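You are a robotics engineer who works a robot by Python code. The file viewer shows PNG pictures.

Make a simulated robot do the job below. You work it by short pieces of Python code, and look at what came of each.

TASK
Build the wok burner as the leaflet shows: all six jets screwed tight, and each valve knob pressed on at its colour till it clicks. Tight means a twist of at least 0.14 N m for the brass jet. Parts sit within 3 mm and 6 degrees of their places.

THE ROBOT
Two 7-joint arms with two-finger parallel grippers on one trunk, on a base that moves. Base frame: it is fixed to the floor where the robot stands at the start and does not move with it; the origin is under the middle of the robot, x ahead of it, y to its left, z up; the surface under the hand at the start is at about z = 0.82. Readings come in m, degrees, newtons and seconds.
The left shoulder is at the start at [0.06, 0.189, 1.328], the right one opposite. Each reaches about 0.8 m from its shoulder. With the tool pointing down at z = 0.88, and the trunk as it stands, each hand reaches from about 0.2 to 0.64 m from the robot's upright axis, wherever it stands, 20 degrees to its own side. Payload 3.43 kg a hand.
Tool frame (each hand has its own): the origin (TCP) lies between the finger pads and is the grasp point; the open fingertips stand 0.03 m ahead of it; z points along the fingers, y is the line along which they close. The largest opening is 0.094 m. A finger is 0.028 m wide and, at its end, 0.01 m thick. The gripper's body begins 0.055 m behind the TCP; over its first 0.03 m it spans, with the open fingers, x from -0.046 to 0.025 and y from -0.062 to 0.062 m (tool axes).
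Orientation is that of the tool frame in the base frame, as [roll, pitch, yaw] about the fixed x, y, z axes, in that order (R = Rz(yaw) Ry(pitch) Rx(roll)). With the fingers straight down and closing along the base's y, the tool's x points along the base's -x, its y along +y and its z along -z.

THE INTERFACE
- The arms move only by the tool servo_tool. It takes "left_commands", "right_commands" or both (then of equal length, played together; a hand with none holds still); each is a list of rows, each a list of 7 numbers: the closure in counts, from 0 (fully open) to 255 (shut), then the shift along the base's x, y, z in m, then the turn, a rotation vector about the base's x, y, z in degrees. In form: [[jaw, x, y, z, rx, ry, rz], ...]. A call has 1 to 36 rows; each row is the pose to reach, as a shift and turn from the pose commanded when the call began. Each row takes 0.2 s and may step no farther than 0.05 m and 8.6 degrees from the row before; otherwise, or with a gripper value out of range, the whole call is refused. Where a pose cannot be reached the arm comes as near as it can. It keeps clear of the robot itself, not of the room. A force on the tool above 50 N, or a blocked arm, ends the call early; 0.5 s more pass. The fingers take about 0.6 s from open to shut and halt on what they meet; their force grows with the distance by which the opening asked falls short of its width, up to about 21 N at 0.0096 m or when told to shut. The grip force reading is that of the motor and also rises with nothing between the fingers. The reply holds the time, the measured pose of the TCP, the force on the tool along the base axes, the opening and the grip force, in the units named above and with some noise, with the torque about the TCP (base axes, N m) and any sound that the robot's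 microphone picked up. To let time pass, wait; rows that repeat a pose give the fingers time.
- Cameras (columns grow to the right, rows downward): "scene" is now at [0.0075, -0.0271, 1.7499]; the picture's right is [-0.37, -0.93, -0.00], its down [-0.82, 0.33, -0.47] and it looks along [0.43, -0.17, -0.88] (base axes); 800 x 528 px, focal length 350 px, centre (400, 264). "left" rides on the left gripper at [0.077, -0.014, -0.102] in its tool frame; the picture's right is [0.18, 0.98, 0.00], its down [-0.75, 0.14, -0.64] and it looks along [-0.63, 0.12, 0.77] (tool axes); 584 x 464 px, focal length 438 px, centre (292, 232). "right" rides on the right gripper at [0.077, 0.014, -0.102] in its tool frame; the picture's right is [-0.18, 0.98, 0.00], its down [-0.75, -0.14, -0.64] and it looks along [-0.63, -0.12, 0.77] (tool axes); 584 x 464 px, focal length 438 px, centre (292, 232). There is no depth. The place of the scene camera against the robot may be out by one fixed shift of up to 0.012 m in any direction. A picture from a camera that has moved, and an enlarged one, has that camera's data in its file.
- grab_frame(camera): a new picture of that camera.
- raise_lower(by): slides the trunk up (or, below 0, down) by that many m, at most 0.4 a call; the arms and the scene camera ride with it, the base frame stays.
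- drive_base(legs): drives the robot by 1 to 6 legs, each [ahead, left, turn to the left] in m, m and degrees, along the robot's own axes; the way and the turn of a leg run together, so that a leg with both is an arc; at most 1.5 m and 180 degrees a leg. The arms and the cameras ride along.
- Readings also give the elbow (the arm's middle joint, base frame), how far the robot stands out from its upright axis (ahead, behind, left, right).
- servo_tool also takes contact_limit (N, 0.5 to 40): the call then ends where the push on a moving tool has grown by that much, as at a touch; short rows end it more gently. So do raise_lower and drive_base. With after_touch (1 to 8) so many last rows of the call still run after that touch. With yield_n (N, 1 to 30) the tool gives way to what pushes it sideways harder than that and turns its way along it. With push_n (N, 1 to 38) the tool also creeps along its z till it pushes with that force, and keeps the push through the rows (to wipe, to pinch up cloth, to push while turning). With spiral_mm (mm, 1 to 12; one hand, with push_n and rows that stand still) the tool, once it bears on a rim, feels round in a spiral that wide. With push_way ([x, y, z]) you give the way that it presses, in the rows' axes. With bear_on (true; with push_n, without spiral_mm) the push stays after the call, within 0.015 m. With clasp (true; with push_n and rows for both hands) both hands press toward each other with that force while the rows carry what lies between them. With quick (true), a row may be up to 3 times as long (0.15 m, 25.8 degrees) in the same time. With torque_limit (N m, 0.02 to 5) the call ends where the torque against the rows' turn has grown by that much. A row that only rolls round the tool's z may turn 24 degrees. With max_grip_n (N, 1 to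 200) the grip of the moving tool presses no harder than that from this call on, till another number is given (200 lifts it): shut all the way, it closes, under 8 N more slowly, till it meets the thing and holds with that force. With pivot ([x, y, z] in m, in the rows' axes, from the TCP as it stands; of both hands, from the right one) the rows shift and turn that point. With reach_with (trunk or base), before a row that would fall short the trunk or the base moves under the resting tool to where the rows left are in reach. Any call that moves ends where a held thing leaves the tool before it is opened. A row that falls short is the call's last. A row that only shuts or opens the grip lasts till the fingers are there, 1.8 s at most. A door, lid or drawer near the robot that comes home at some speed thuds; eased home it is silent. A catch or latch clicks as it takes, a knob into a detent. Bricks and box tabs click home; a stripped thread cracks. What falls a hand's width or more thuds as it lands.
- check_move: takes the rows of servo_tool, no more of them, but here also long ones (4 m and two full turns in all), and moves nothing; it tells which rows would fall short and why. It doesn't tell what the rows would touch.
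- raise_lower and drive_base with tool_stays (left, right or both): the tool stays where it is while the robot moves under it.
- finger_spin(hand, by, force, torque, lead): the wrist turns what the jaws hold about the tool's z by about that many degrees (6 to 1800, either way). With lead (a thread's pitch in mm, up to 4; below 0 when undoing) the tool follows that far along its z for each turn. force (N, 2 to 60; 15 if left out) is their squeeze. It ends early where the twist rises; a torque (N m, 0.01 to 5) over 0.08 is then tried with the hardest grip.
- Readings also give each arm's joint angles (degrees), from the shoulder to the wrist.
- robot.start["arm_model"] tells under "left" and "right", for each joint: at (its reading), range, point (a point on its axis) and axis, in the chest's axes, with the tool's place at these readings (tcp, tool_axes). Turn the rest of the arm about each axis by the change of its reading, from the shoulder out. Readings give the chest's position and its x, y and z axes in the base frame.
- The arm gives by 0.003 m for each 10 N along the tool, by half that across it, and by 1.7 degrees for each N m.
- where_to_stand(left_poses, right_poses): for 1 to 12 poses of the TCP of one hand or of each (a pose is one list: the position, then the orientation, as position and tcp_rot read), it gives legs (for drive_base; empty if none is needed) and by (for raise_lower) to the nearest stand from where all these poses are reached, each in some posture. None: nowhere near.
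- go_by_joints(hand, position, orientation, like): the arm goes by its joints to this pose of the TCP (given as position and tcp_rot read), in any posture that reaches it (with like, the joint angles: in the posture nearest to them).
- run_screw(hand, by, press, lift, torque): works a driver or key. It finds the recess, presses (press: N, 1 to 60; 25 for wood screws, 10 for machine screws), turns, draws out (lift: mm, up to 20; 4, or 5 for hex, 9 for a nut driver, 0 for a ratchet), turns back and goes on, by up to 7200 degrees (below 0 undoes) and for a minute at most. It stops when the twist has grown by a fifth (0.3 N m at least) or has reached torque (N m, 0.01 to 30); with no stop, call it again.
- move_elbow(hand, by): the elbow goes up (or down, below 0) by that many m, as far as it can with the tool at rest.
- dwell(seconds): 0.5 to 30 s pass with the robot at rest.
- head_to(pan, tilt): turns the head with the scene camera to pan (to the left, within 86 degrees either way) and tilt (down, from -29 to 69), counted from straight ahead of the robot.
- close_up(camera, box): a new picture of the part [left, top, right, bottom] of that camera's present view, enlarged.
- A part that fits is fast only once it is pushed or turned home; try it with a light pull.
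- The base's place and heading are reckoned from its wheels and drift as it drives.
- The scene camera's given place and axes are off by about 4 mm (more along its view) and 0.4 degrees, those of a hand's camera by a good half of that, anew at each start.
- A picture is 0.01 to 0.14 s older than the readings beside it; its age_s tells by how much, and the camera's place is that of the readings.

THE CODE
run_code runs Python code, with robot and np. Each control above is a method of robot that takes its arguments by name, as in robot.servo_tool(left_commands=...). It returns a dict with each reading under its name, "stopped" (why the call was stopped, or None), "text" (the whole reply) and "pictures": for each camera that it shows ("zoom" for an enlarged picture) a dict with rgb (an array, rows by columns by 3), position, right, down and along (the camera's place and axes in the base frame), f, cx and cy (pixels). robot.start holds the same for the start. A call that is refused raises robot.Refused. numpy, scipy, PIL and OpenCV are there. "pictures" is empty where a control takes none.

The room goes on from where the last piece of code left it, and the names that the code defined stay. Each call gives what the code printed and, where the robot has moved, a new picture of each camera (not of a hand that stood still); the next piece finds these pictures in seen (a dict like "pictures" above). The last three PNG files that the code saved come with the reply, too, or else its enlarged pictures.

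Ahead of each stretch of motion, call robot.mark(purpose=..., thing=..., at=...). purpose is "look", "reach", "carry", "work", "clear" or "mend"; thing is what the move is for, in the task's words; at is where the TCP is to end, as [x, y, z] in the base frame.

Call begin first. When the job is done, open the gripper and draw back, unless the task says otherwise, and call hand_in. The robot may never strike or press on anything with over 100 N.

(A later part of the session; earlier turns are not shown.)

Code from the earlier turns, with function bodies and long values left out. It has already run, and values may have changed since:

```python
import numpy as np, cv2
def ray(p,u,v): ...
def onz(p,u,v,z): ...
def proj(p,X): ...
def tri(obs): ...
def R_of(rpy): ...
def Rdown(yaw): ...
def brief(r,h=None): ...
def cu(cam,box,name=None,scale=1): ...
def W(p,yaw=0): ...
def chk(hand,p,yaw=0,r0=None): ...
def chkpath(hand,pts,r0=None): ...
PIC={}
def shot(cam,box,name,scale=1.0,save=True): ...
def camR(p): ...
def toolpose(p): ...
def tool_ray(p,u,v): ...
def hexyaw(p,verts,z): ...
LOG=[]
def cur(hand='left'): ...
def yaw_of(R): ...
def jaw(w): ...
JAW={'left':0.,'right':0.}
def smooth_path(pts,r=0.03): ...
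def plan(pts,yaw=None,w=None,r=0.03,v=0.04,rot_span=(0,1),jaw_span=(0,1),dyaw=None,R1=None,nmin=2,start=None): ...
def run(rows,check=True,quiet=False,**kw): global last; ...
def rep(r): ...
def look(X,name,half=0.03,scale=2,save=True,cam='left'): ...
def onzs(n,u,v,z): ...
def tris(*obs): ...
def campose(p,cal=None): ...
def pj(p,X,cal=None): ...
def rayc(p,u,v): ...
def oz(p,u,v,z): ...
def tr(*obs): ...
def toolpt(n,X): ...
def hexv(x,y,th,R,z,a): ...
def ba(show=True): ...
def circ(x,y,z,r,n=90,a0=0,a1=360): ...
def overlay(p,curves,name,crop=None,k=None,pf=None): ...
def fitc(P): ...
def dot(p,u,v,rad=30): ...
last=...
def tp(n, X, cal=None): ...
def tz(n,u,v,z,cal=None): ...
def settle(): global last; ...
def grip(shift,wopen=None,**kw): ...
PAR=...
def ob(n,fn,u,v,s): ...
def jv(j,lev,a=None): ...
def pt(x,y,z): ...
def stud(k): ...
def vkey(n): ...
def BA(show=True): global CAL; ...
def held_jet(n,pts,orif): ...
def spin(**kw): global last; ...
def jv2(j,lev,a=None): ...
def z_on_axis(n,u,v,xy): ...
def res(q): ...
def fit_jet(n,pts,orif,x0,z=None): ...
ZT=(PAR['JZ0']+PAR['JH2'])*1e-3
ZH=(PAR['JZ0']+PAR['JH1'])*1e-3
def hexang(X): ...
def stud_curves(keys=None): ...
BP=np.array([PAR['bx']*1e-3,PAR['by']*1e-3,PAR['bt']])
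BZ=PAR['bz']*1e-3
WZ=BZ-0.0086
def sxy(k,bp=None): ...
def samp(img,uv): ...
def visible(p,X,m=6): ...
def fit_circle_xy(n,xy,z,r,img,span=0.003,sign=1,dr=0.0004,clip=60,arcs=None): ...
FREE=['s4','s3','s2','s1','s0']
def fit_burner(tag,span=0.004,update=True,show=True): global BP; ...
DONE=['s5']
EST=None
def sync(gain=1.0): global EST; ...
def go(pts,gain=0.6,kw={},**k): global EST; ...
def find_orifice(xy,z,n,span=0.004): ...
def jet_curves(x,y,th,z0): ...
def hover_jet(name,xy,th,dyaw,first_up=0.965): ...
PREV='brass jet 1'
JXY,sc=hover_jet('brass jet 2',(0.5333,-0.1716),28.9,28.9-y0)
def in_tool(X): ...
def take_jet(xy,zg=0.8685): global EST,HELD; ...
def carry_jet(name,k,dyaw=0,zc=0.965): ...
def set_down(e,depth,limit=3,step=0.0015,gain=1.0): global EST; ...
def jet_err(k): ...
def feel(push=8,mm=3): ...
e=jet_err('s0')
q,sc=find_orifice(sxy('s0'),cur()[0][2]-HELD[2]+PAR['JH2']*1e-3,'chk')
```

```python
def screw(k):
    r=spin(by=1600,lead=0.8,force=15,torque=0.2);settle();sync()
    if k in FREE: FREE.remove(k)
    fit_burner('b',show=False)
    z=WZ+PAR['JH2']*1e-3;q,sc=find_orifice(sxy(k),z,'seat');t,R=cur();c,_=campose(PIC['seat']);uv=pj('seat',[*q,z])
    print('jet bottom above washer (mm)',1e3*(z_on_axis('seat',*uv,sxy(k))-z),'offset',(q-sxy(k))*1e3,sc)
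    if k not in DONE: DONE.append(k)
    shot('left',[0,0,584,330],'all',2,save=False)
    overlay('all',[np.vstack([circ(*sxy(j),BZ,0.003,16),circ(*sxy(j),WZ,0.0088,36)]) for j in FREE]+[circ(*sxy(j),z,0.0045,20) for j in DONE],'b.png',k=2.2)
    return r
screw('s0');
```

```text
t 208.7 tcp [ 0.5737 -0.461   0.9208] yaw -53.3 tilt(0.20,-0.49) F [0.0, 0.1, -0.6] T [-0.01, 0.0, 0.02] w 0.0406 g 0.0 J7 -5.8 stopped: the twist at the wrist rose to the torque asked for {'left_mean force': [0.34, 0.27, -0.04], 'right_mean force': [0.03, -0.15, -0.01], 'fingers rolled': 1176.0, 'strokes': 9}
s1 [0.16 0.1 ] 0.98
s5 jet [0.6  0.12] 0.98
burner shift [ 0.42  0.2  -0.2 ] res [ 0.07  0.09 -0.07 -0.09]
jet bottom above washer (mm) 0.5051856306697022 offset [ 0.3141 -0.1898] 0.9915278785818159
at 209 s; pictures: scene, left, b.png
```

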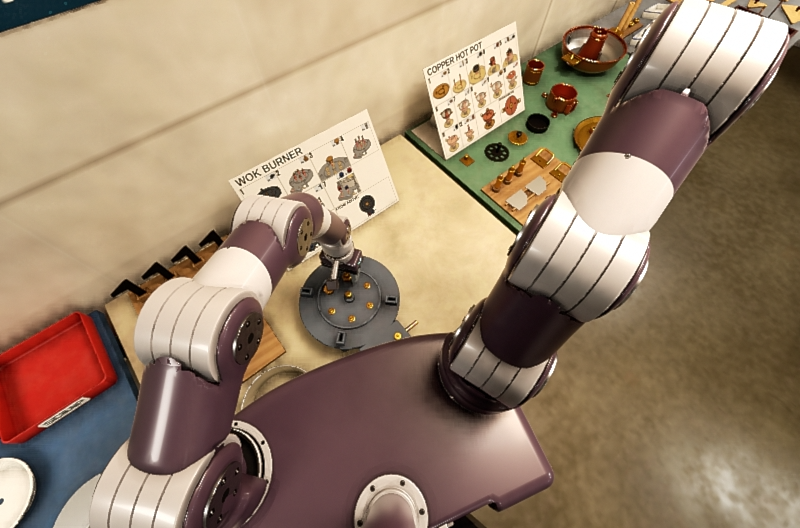

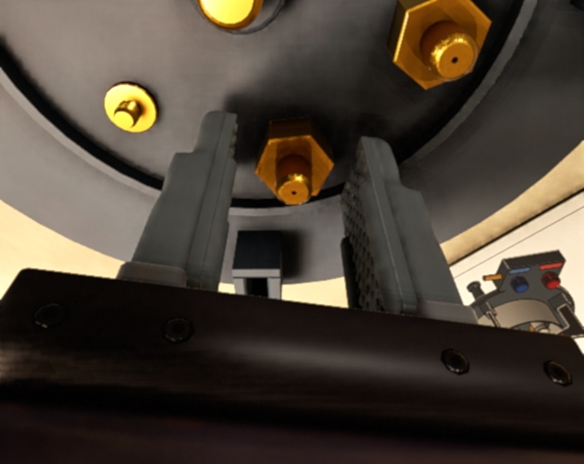

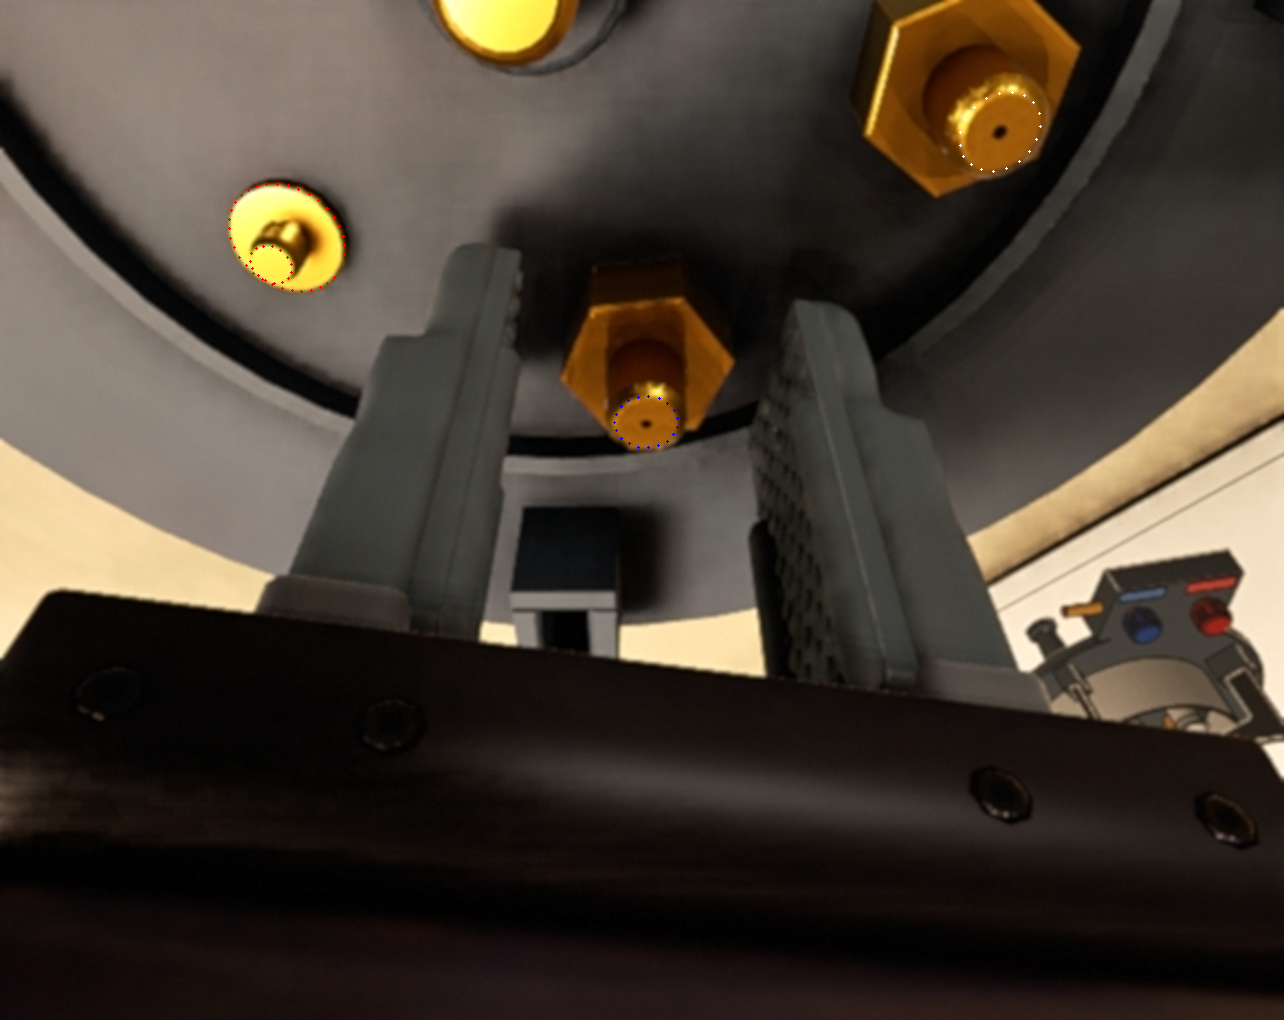

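```python
NF=0
def keep(tag):
    # free enlarged pictures of the present view, for later measuring
    for i,b in enumerate(([0,0,292,232],[292,0,584,232],[0,110,292,342],[292,110,584,342])): shot('left',b,f'{tag}_{i}',2,save=False)
    shot('left',[0,0,584,464],tag,2,save=False)
def fetch(name,prev,xy,th,k,yaw_at):
    global PREV
    PREV=prev;y0=yaw_of(cur()[1])
    q,sc=hover_jet(name,xy,th,th-y0);keep('H'+name[-1])
    assert sc>0.8 and np.linalg.norm(q-xy)<0.0038,'jet not where expected'
    take_jet(q);keep('L'+name[-1])
    return carry_jet(name,k,dyaw=yaw_at-th)
e=fetch('brass jet 3','brass jet 2',(0.5579,-0.0911),2,'s1',32)
```

```text
t 213.2 tcp [ 0.5594 -0.0889  0.9079] yaw 2.0 tilt(0.25,0.18) F [-0.4, 0.5, -0.5] T [0.02, 0.04, 0.0] w 0.0406 g 0.1 J7 -8.7 stopped: None {'left_mean force': [-0.17, -0.12, 0.07], 'right_mean force': [-0.21, -0.06, 0.34]}
  err [1.5 2.2 0.9]
jet at [ 0.5592 -0.0896] 0.9709775489037741
t 215.0 tcp [ 0.5588 -0.0902  0.8685] yaw 2.0 tilt(-0.27,-0.28) F [0.0, 0.3, -0.1] T [-0.03, 0.04, 0.02] w 0.0406 g 0.1 J7 -12.4 stopped: None {'left_mean force': [-0.27, 0.01, 0.22], 'right_mean force': [0.11, -0.53, -0.2]}
  err [-0.4 -0.6 -0. ]
jet [ 0.5577 -0.0908] 0.9412992202354782 in tool [ 0.9987 -0.4367 26.6676]
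t 215.6 tcp [ 0.5572 -0.0897  0.8677] yaw 2.0 tilt(-0.35,-0.24) F [0.9, -0.2, 1.0] T [0.02, 0.01, 0.0] w 0.0258 g 21.3 J7 -12.2 stopped: None {}
held bottom in tool [-0.1577  0.0375 35.9523] 0.9510007164408574
t 220.9 tcp [ 0.5239 -0.4934  0.9325] yaw 32.0 tilt(0.18,0.25) F [1.0, 0.3, -0.4] T [-0.01, 0.0, -0.01] w 0.0258 g 20.7 J7 87.9 stopped: None {'left_mean force': [0.22, 0.26, -0.57], 'right_mean force': [-0.09, 0.16, 0.41]}
  err [-0.6 -2.1  1. ]
s4 [-0.5  -0.59] 0.77
s3 [-0.71 -1.03] 0.84
s2 [-0.51 -1.28] 0.95
s1 [-0.17 -1.38] 0.41
burner shift [-0.53 -0.88  0.15] res [-0.19 -0.29  0.11  0.02  0.06  0.28]
jet bottom minus stud top (mm) [-0.1512 -1.1016  4.9612]
at 221 s; pictures: scene, left, hov.png, b.png
```

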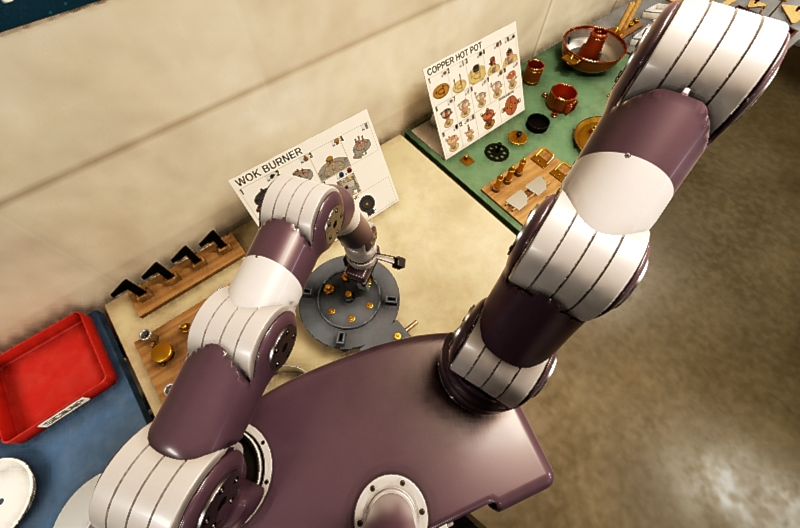

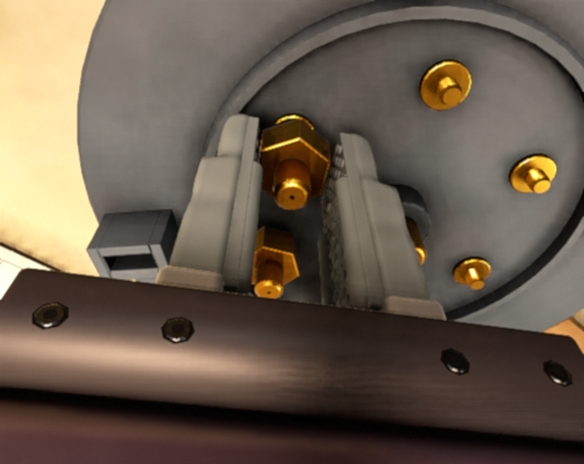

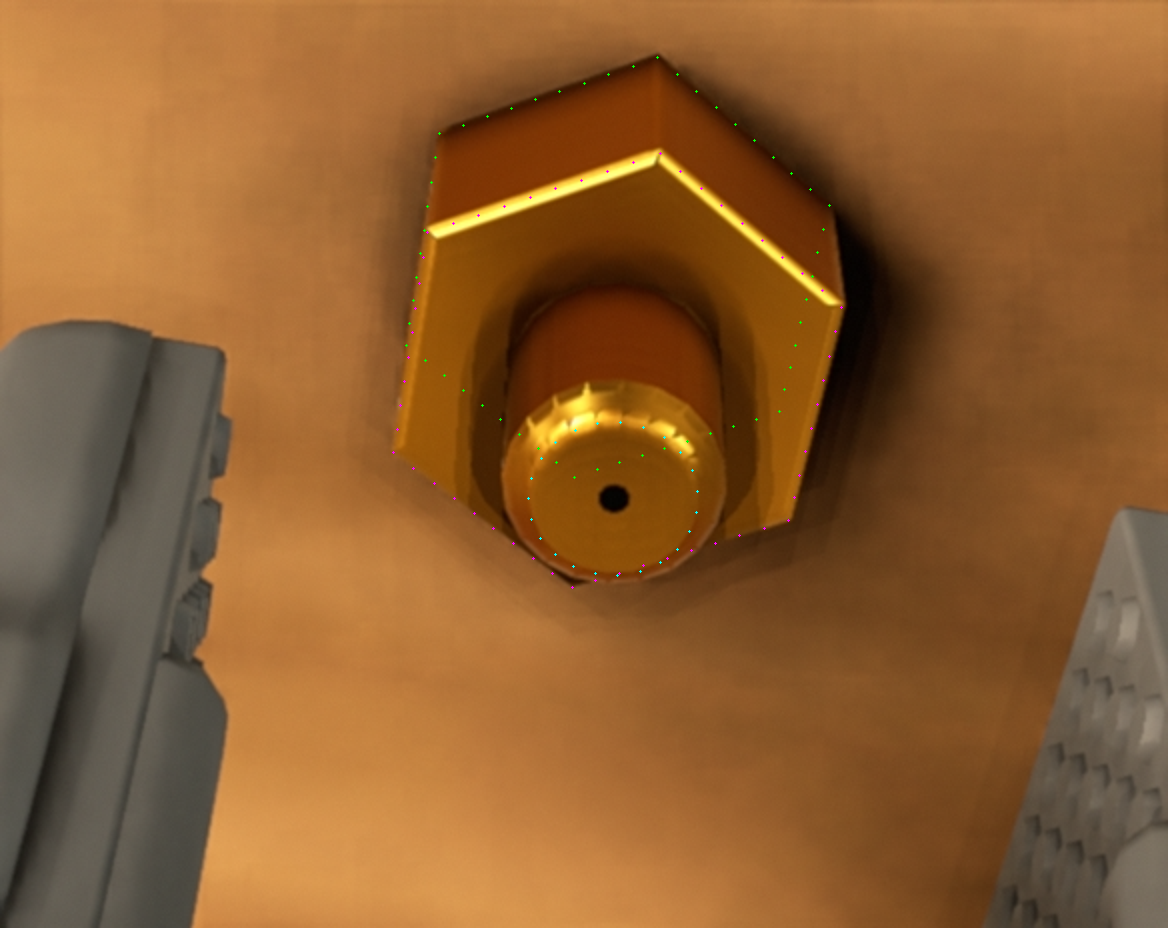

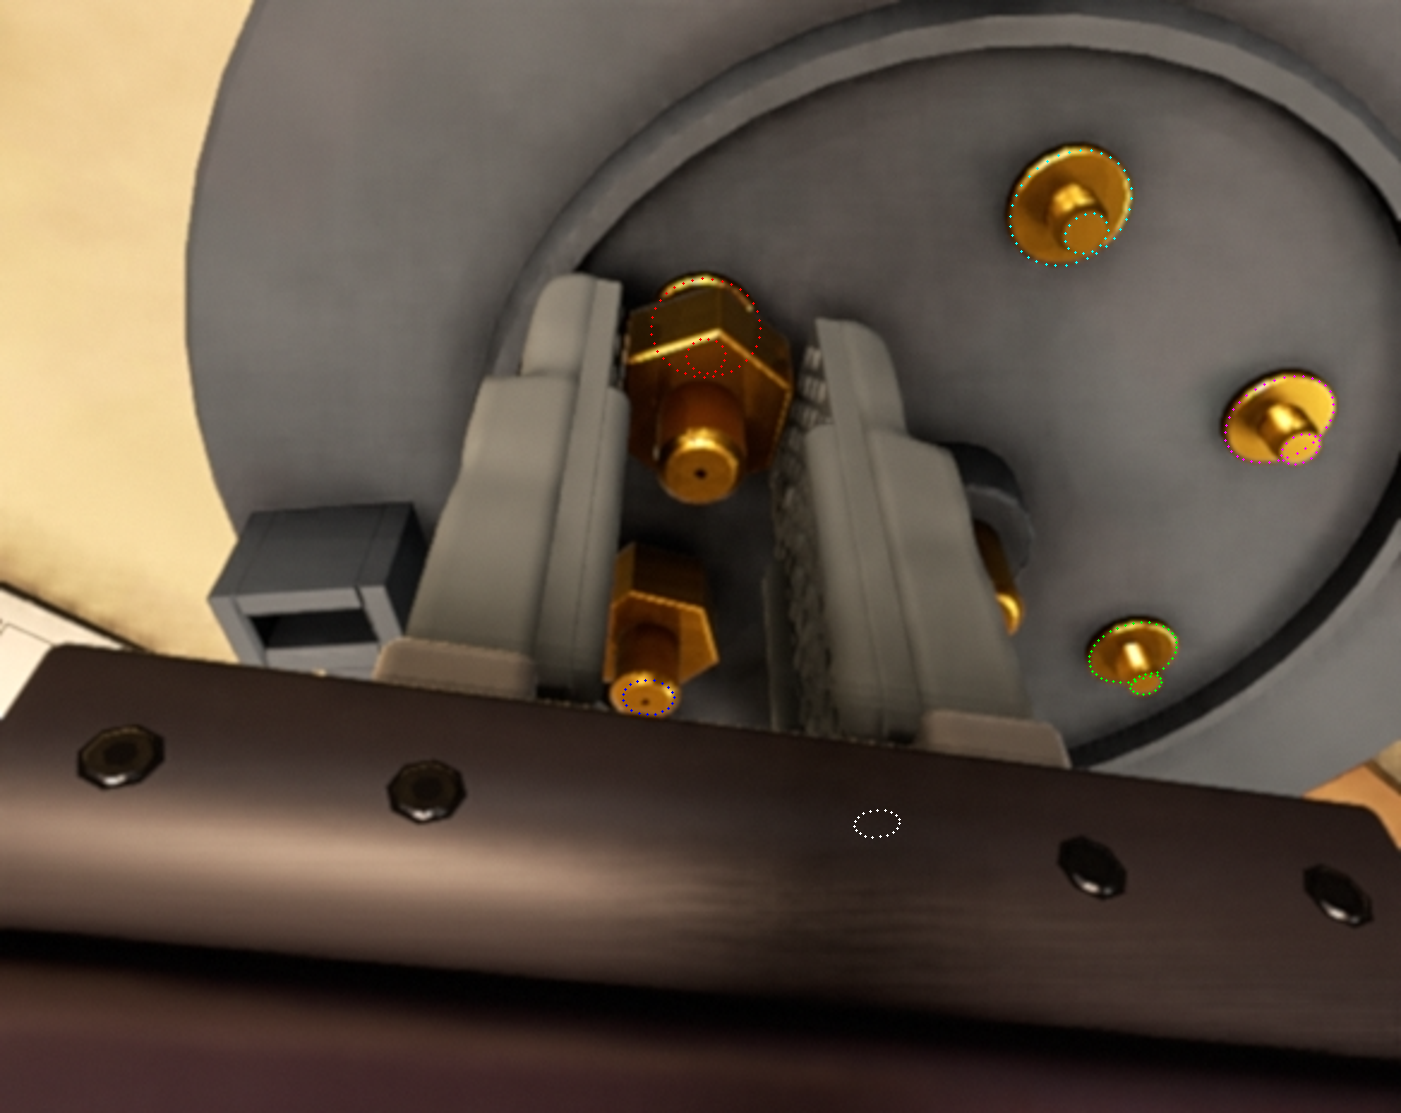

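```python
def seat_jet(name,k,e):
    global EST
    robot.mark(purpose='work',thing=name,at=[*sxy(k),0.92])
    rows=[[255,-e[0],-e[1],-(e[2]-0.0003)*f,0,0,0] for f in (0.5,1)]
    run(rows,check=False,quiet=True)
    feel();e=jet_err(k)
    z=cur()[0][2]-HELD[2]+PAR['JH2']*1e-3
    q,sc=find_orifice(sxy(k),z,'chk');print('orifice off axis',(q-sxy(k))*1e3,sc)
    assert e[2]<-0.004 and np.linalg.norm(q-sxy(k))<0.002 and sc>0.8,'jet not on'
    return screw(k)
seat_jet('brass jet 3','s1',e);
```

```text
stopped in row 2 (left hand): it sank and bears again, or is held from two sides; the commanded pose is now the measured one [0.0, -0.0002, -0.0003]
t 227.8 tcp [ 0.5249 -0.4914  0.9222] yaw 32.0 tilt(0.57,0.58) F [2.3, 0.9, 0.3] T [0.05, -0.08, 0.01] w 0.0258 g 21.3 J7 89.4 stopped: None {'left_mean force': [2.08, 2.06, 0.34], 'right_mean force': [-0.1, 0.19, 0.07]}
jet bottom minus stud top (mm) [ 1.0318  1.1542 -5.3202]
orifice off axis [0.6565 0.8453] 0.9682072561069002
t 302.5 tcp [ 0.5261 -0.4919  0.9214] yaw -68.1 tilt(0.72,0.09) F [0.8, -0.7, -1.1] T [0.02, 0.01, 0.0] w 0.0406 g 0.1 J7 -11.2 stopped: None {'left_mean force': [-0.06, -0.41, -0.09], 'right_mean force': [0.08, -0.2, -0.17], 'fingers rolled': 1239.0, 'strokes': 9}
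s0 jet [2.25 0.5 ] 0.99
burner shift [2.18 0.41 0.09] res [-0.02 -0.01]
jet bottom above washer (mm) 0.027629316149524463 offset [-0.4448 -0.3168] 0.9931481267274553
at 303 s; pictures: scene, left, b.png
```

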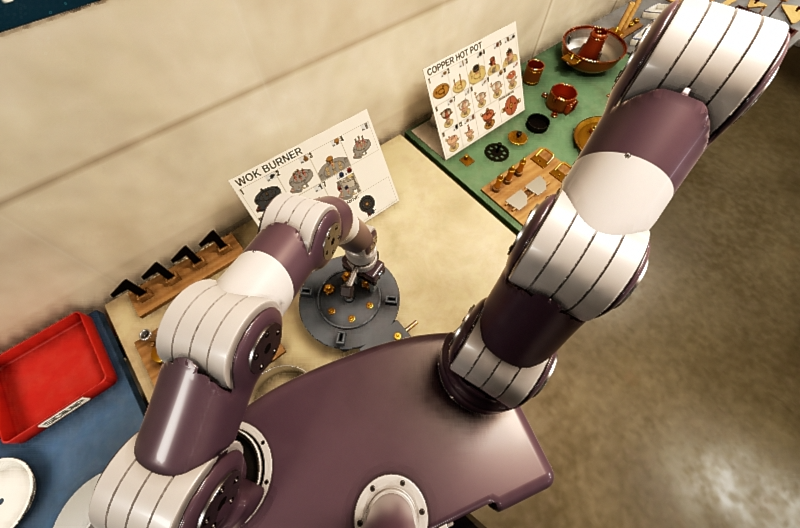

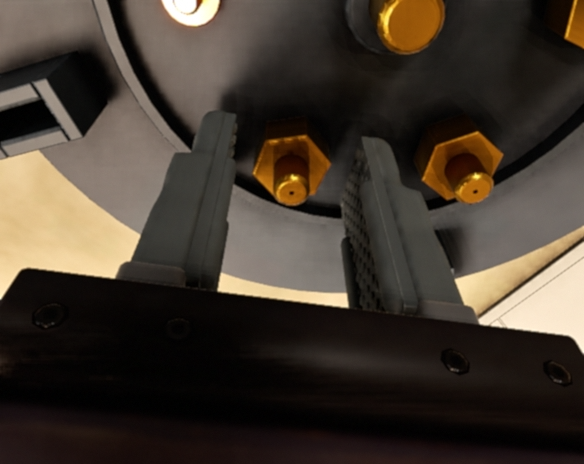

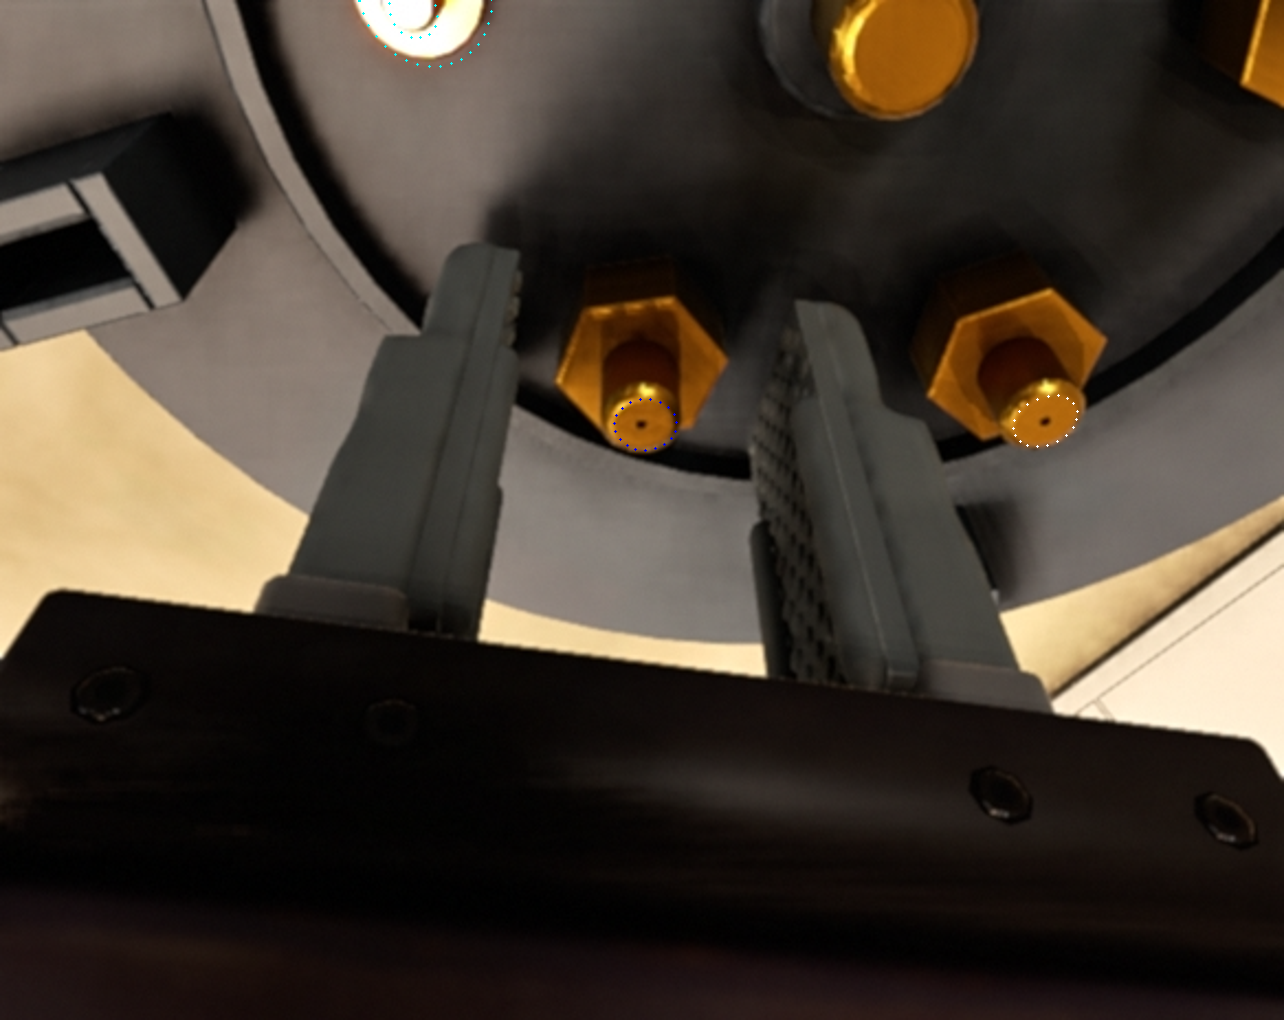

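```python
print(LOG[-1])
```

```text
time_s: 302.5
left_position: [0.525, -0.4914, 0.9196]
left_tcp_rot: [179.3, 0.2, 111.9]
left_ft_force: [0.8, -0.7, -1.1]
left_mean force: [-0.06, -0.41, -0.09]
left_wrist_torque: [0.02, 0.01, 0.0]
left_grip_width: 0.0406
left_gripper_force: 0.1
left_joint angles: [-40.2, 65.9, 25.2, 64.5, -1.4, 23.9, -11.2]
left_elbow: [0.4404, -0.3714, 1.3586]
right_position: [0.2814, -0.7962, 1.1401]
right_tcp_rot: [179.9, -0.2, 164.7]
right_ft_force: [0.1, 0.0, 0.4]
right_mean force: [0.08, -0.2, -0.17]
right_wrist_torque: [0.03, -0.04, 0.01]
right_grip_width: 0.0939
right_gripper_force: 0.1
right_joint angles: [54.9, 21.0, 19.0, 115.7, -0.1, 24.2, -54.8]
right_elbow: [0.2333, -0.6596, 1.5765]
trunk travel left (down, up): [-0.903, 0.087]
robot x, y, heading: [0.1588, -0.2891, -15.4]
stands out: [0.457, 0.253, 0.279, 0.522]
chest position: [0.1636, -0.2909, 1.3313]
chest axes: [[0.9645, -0.264, -0.0013], [0.264, 0.9645, 0.0018], [0.0008, -0.002, 1.0]]
head pan, tilt: [-21.8, 62.1]
fingers rolled: 1239.0
strokes: 9
at 303 s; pictures: none, as the robot has not moved
```

```python
r=spin(by=120,lead=0.5,force=21,torque=0.2);settle();sync()
shot('left',[200,90,390,240],'chk',2);
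```

```text
t 312.2 tcp [ 0.5245 -0.492   0.9211] yaw -77.5 tilt(0.69,0.44) F [-0.4, 0.5, 0.1] T [-0.02, 0.01, 0.0] w 0.0403 g 0.0 J7 -20.1 stopped: the twist at the wrist rose to the torque asked for {'left_mean force': [0.18, 0.12, 0.15], 'right_mean force': [0.06, -0.03, 0.02], 'fingers rolled': 1.0, 'strokes': 2}
at 313 s; pictures: scene, left, chk.png
```

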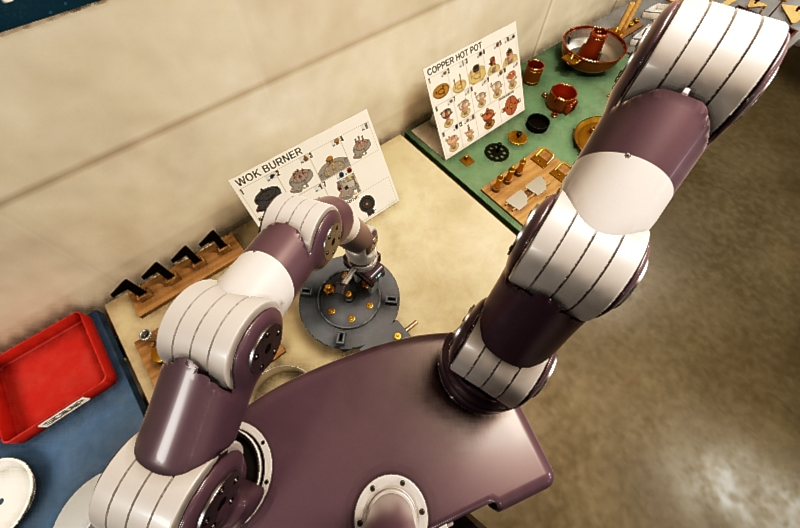

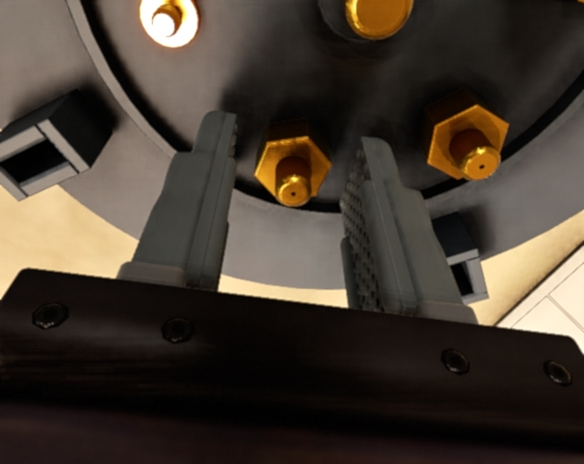

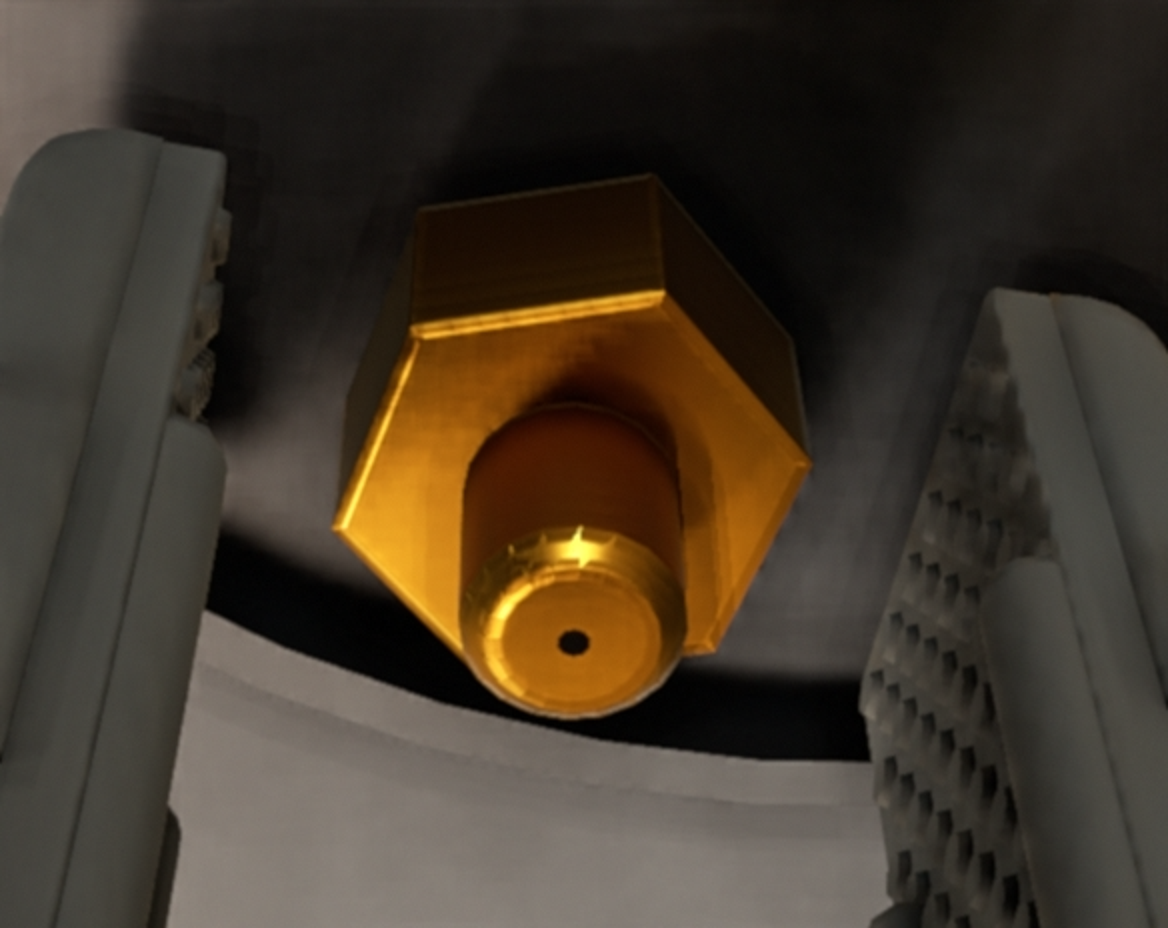

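```python
fit_burner('b',show=False)
e=fetch('brass jet 4','brass jet 3',(0.6435,-0.078),23.6,'s2',23.6)
```

```text
s2 [-1.81  0.12] 0.6
s0 jet [-1.25 -0.32] 1.0
s1 jet [-1.53 -0.29] 0.98
burner shift [-1.33 -0.15 -0.23] res [ 0.35 -0.08 -0.18 -0.04 -0.04  0.13]
t 318.0 tcp [ 0.6443 -0.0761  0.9064] yaw 23.4 tilt(0.03,0.41) F [0.0, -0.1, 0.0] T [-0.01, 0.0, 0.05] w 0.0403 g 0.0 J7 18.0 stopped: None {'left_mean force': [0.25, -0.36, 0.06], 'right_mean force': [0.16, -0.07, 0.23]}
  err [ 0.8  1.9 -0.6]
jet at [ 0.6421 -0.0762] 0.9407010696025626
t 319.6 tcp [ 0.6434 -0.0781  0.8695] yaw 23.5 tilt(0.04,-0.36) F [-0.5, 0.7, 0.0] T [0.01, -0.01, 0.02] w 0.0403 g 0.1 J7 14.1 stopped: None {'left_mean force': [0.03, 0.11, -0.09], 'right_mean force': [0.11, 0.53, 0.01]}
  err [ 1.3 -1.8  1. ]
jet [ 0.6439 -0.0782] 0.9471755228687653 in tool [-0.4696 -0.0968 27.6662]
t 320.2 tcp [ 0.6434 -0.078   0.8695] yaw 23.5 tilt(-0.02,-0.34) F [-0.4, -0.2, 0.5] T [0.0, 0.0, 0.0] w 0.0259 g 21.1 J7 14.2 stopped: None {'left_mean force': [-0.36, -0.18, 0.32], 'right_mean force': [0.01, -0.1, -0.22]}
held bottom in tool [-0.5357  0.0736 37.5827] 0.9202348691102961
t 325.4 tcp [ 0.4712 -0.4651  0.9324] yaw 23.5 tilt(0.25,0.19) F [0.6, 0.4, 0.2] T [-0.03, -0.01, 0.01] w 0.0259 g 21.5 J7 84.2 stopped: None {'left_mean force': [0.22, 0.15, -0.23], 'right_mean force': [0.25, -0.07, 0.14]}
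  err [-2.   0.4 -0.7]
s4 [1.55 4.48] 0.06
s3 [-1.45  0.34] 0.49
s2 [-1.45  0.31] 0.35
s1 jet [-0.72  0.61] 0.98
burner shift [-1.18  0.64  0.39] res [ 0.09 -0.05 -0.07  0.04]
jet bottom minus stud top (mm) [-0.8802  0.2664  3.2544]
at 325 s; pictures: scene, left, hov.png, b.png
```

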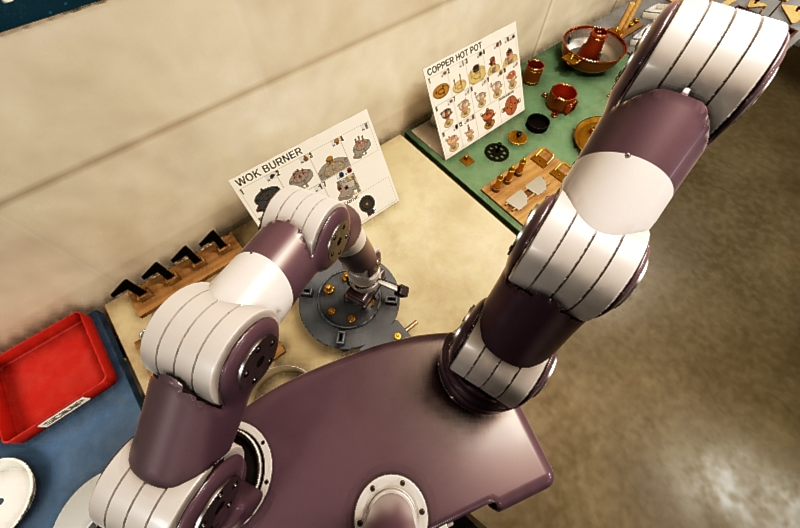

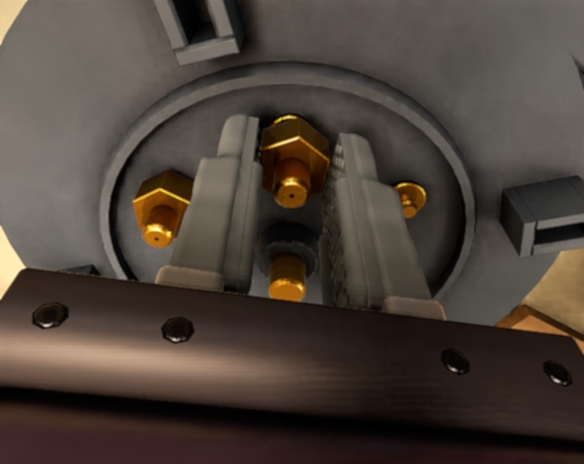

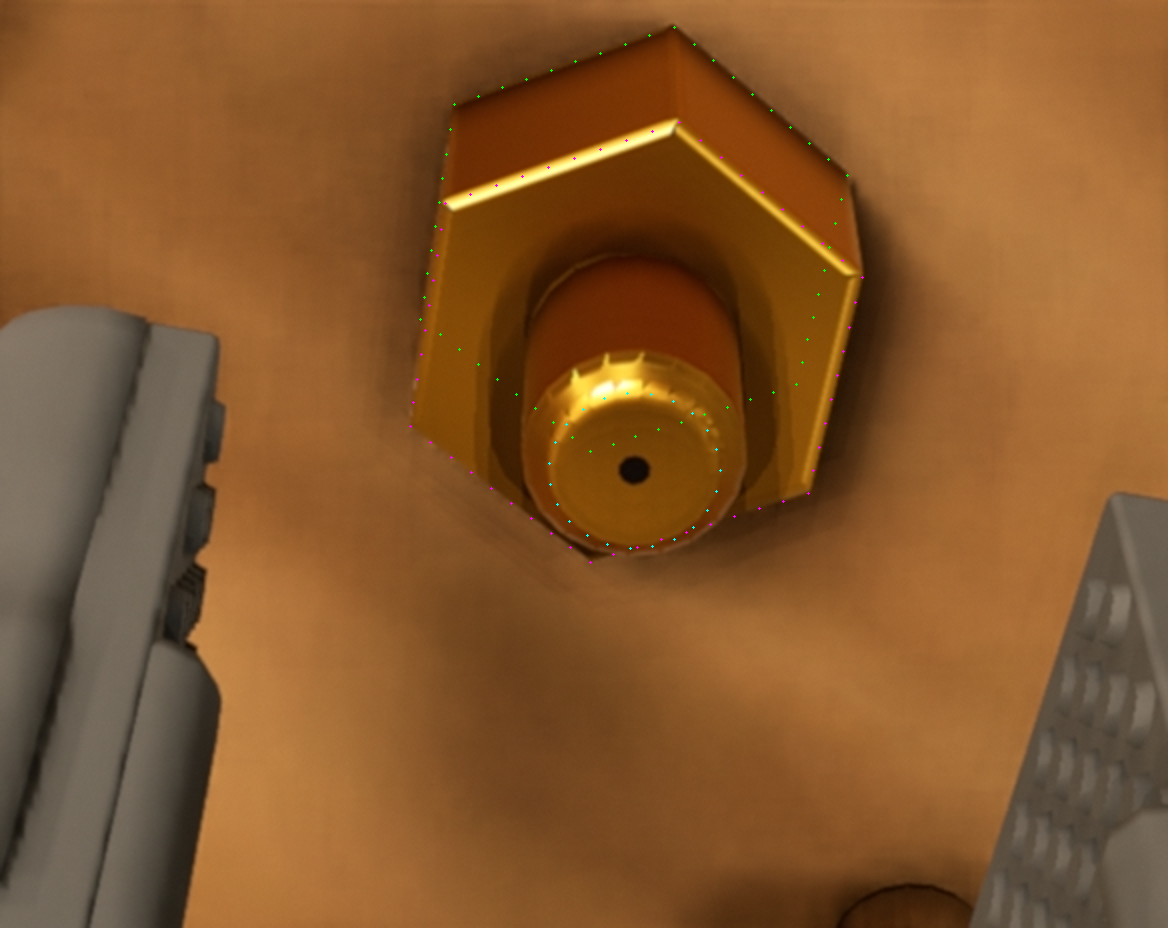

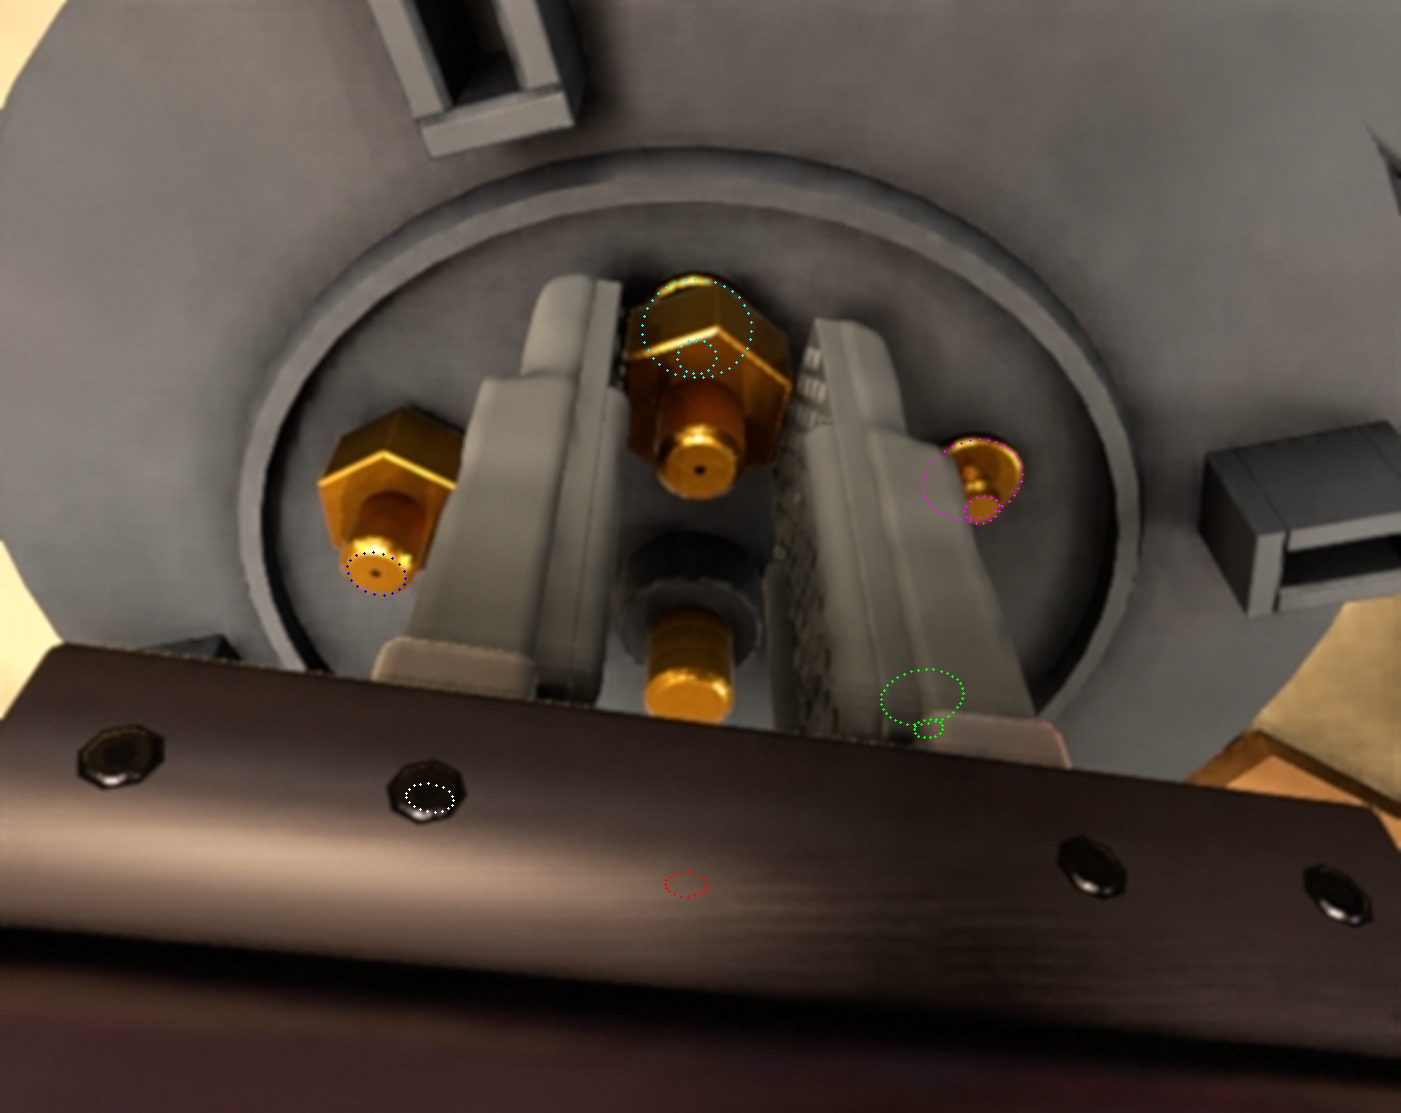

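```python
def screw(k):
    r=spin(by=1600,lead=0.8,force=15,torque=0.2)
    if not r['stopped']: r=spin(by=240,lead=0.8,force=21,torque=0.2)
    settle();sync()
    if k in FREE: FREE.remove(k)
    fit_burner('b',show=False)
    z=WZ+PAR['JH2']*1e-3;q,sc=find_orifice(sxy(k),z,'seat');uv=pj('seat',[*q,z])
    print('jet bottom above washer (mm)',1e3*(z_on_axis('seat',*uv,sxy(k))-z),'offset',(q-sxy(k))*1e3,sc)
    if k not in DONE: DONE.append(k)
    shot('left',[0,0,584,330],'all',2,save=False)
    overlay('all',[np.vstack([circ(*sxy(j),BZ,0.003,16),circ(*sxy(j),WZ,0.0088,36)]) for j in FREE]+[circ(*sxy(j),z,0.0045,20) for j in DONE],'b.png',k=2.2)
    return r
seat_jet('brass jet 4','s2',e);print(BP)
```

```text
stopped in row 2 (left hand): it sank and bears again, or is held from two sides; the commanded pose is now the measured one [0.0003, 0.0004, -0.0002]
t 331.1 tcp [ 0.4743 -0.4647  0.924 ] yaw 23.5 tilt(0.13,-0.26) F [-3.5, -0.4, -1.0] T [-0.06, 0.09, -0.01] w 0.0259 g 21.0 J7 81.8 stopped: None {'left_mean force': [-2.07, -1.34, -0.9], 'right_mean force': [-0.31, -0.22, -0.21]}
jet bottom minus stud top (mm) [ 2.1294  0.2822 -5.2257]
orifice off axis [2.2952 0.4284] 0.9459932141012344
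Traceback (most recent call last):
  File "code51", line 13, in <module>
    seat_jet('brass jet 4','s2',e);print(BP)
    ~~~~~~~~^^^^^^^^^^^^^^^^^^^^^^
  File "code47", line 9, in seat_jet
    assert e[2]<-0.004 and np.linalg.norm(q-sxy(k))<0.002 and sc>0.8,'jet not on'
           ^^^^^^^^^^^^^^^^^^^^^^^^^^^^^^^^^^^^^^^^^^^^^^^^^^^^^^^^^
AssertionError: jet not on
at 331 s; pictures: scene, left, 440_zoom.png
```

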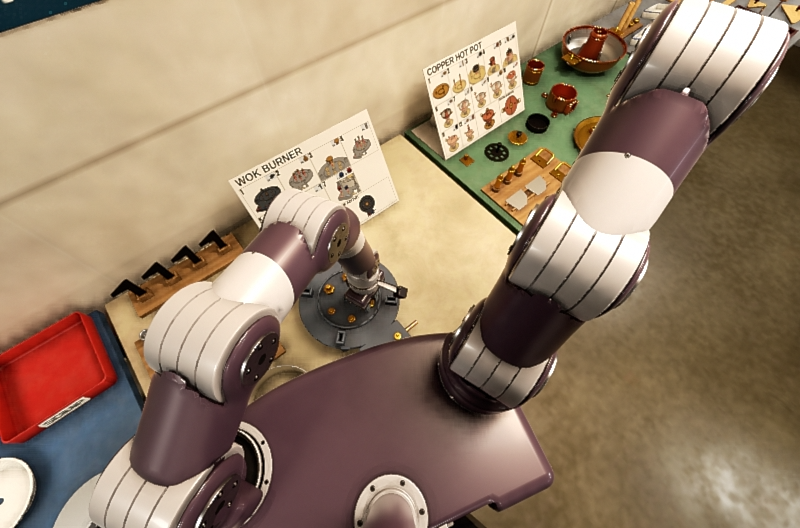

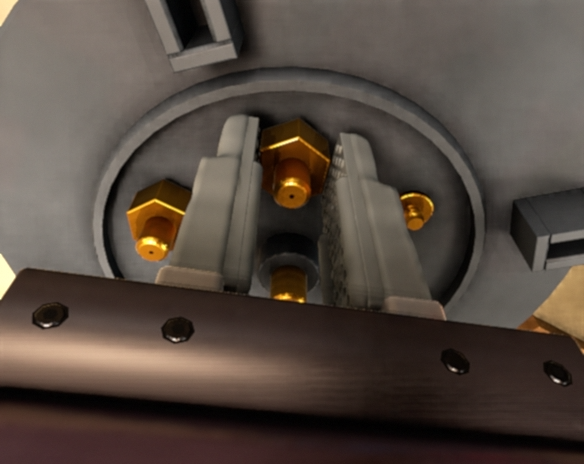

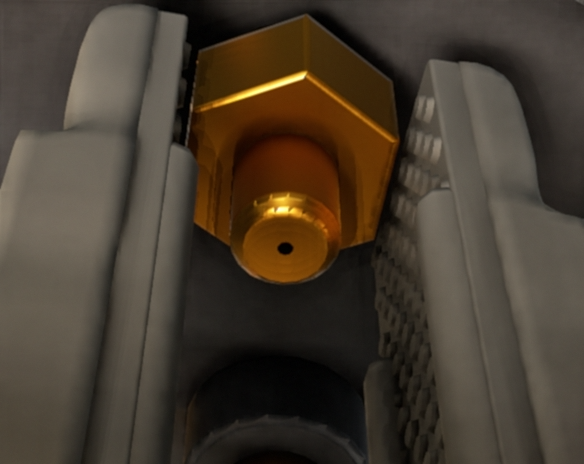

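```python
def on_stud(k):
    fit_burner('b',show=False);e=jet_err(k)
    z=cur()[0][2]-HELD[2]+PAR['JH2']*1e-3
    q,sc=find_orifice(sxy(k),z,'chk');print('orifice off axis',(q-sxy(k))*1e3,sc)
    return e[2]<-0.0037 and np.linalg.norm(q-sxy(k))<0.002 and sc>0.8
assert on_stud('s2')
screw('s2');print(BP)
```

```text
s3 [1.76 0.27] 0.5
s2 [ 3.33 -2.92] 0.16
s1 jet [ 2.35 -0.24] 0.98
burner shift [1.99 0.08 0.16] res [ 0.16 -0.33 -0.2   0.33]
jet bottom minus stud top (mm) [ 0.0498  0.3363 -5.2257]
orifice off axis [0.2059 0.4746] 0.9385297068739532
t 395.3 tcp [ 0.4717 -0.4641  0.921 ] yaw 159.9 tilt(0.14,0.05) F [-0.3, 0.3, -0.1] T [0.02, 0.0, -0.01] w 0.0404 g 0.1 J7 -140.4 stopped: the twist at the wrist rose to the torque asked for {'left_mean force': [0.09, 0.06, -0.09], 'right_mean force': [-0.12, 0.28, -0.13], 'fingers rolled': 1117.0, 'strokes': 8}
s3 [-1.52  0.39] 0.67
burner shift [-1.49  0.4   0.02] res [ 0.02 -0.01]
jet bottom above washer (mm) -4.310885008039667 offset [ 2.566  -2.1466] 0.49366832206900063
[ 0.5217 -0.4329 33.214 ]
at 396 s; pictures: scene, left, b.png
```

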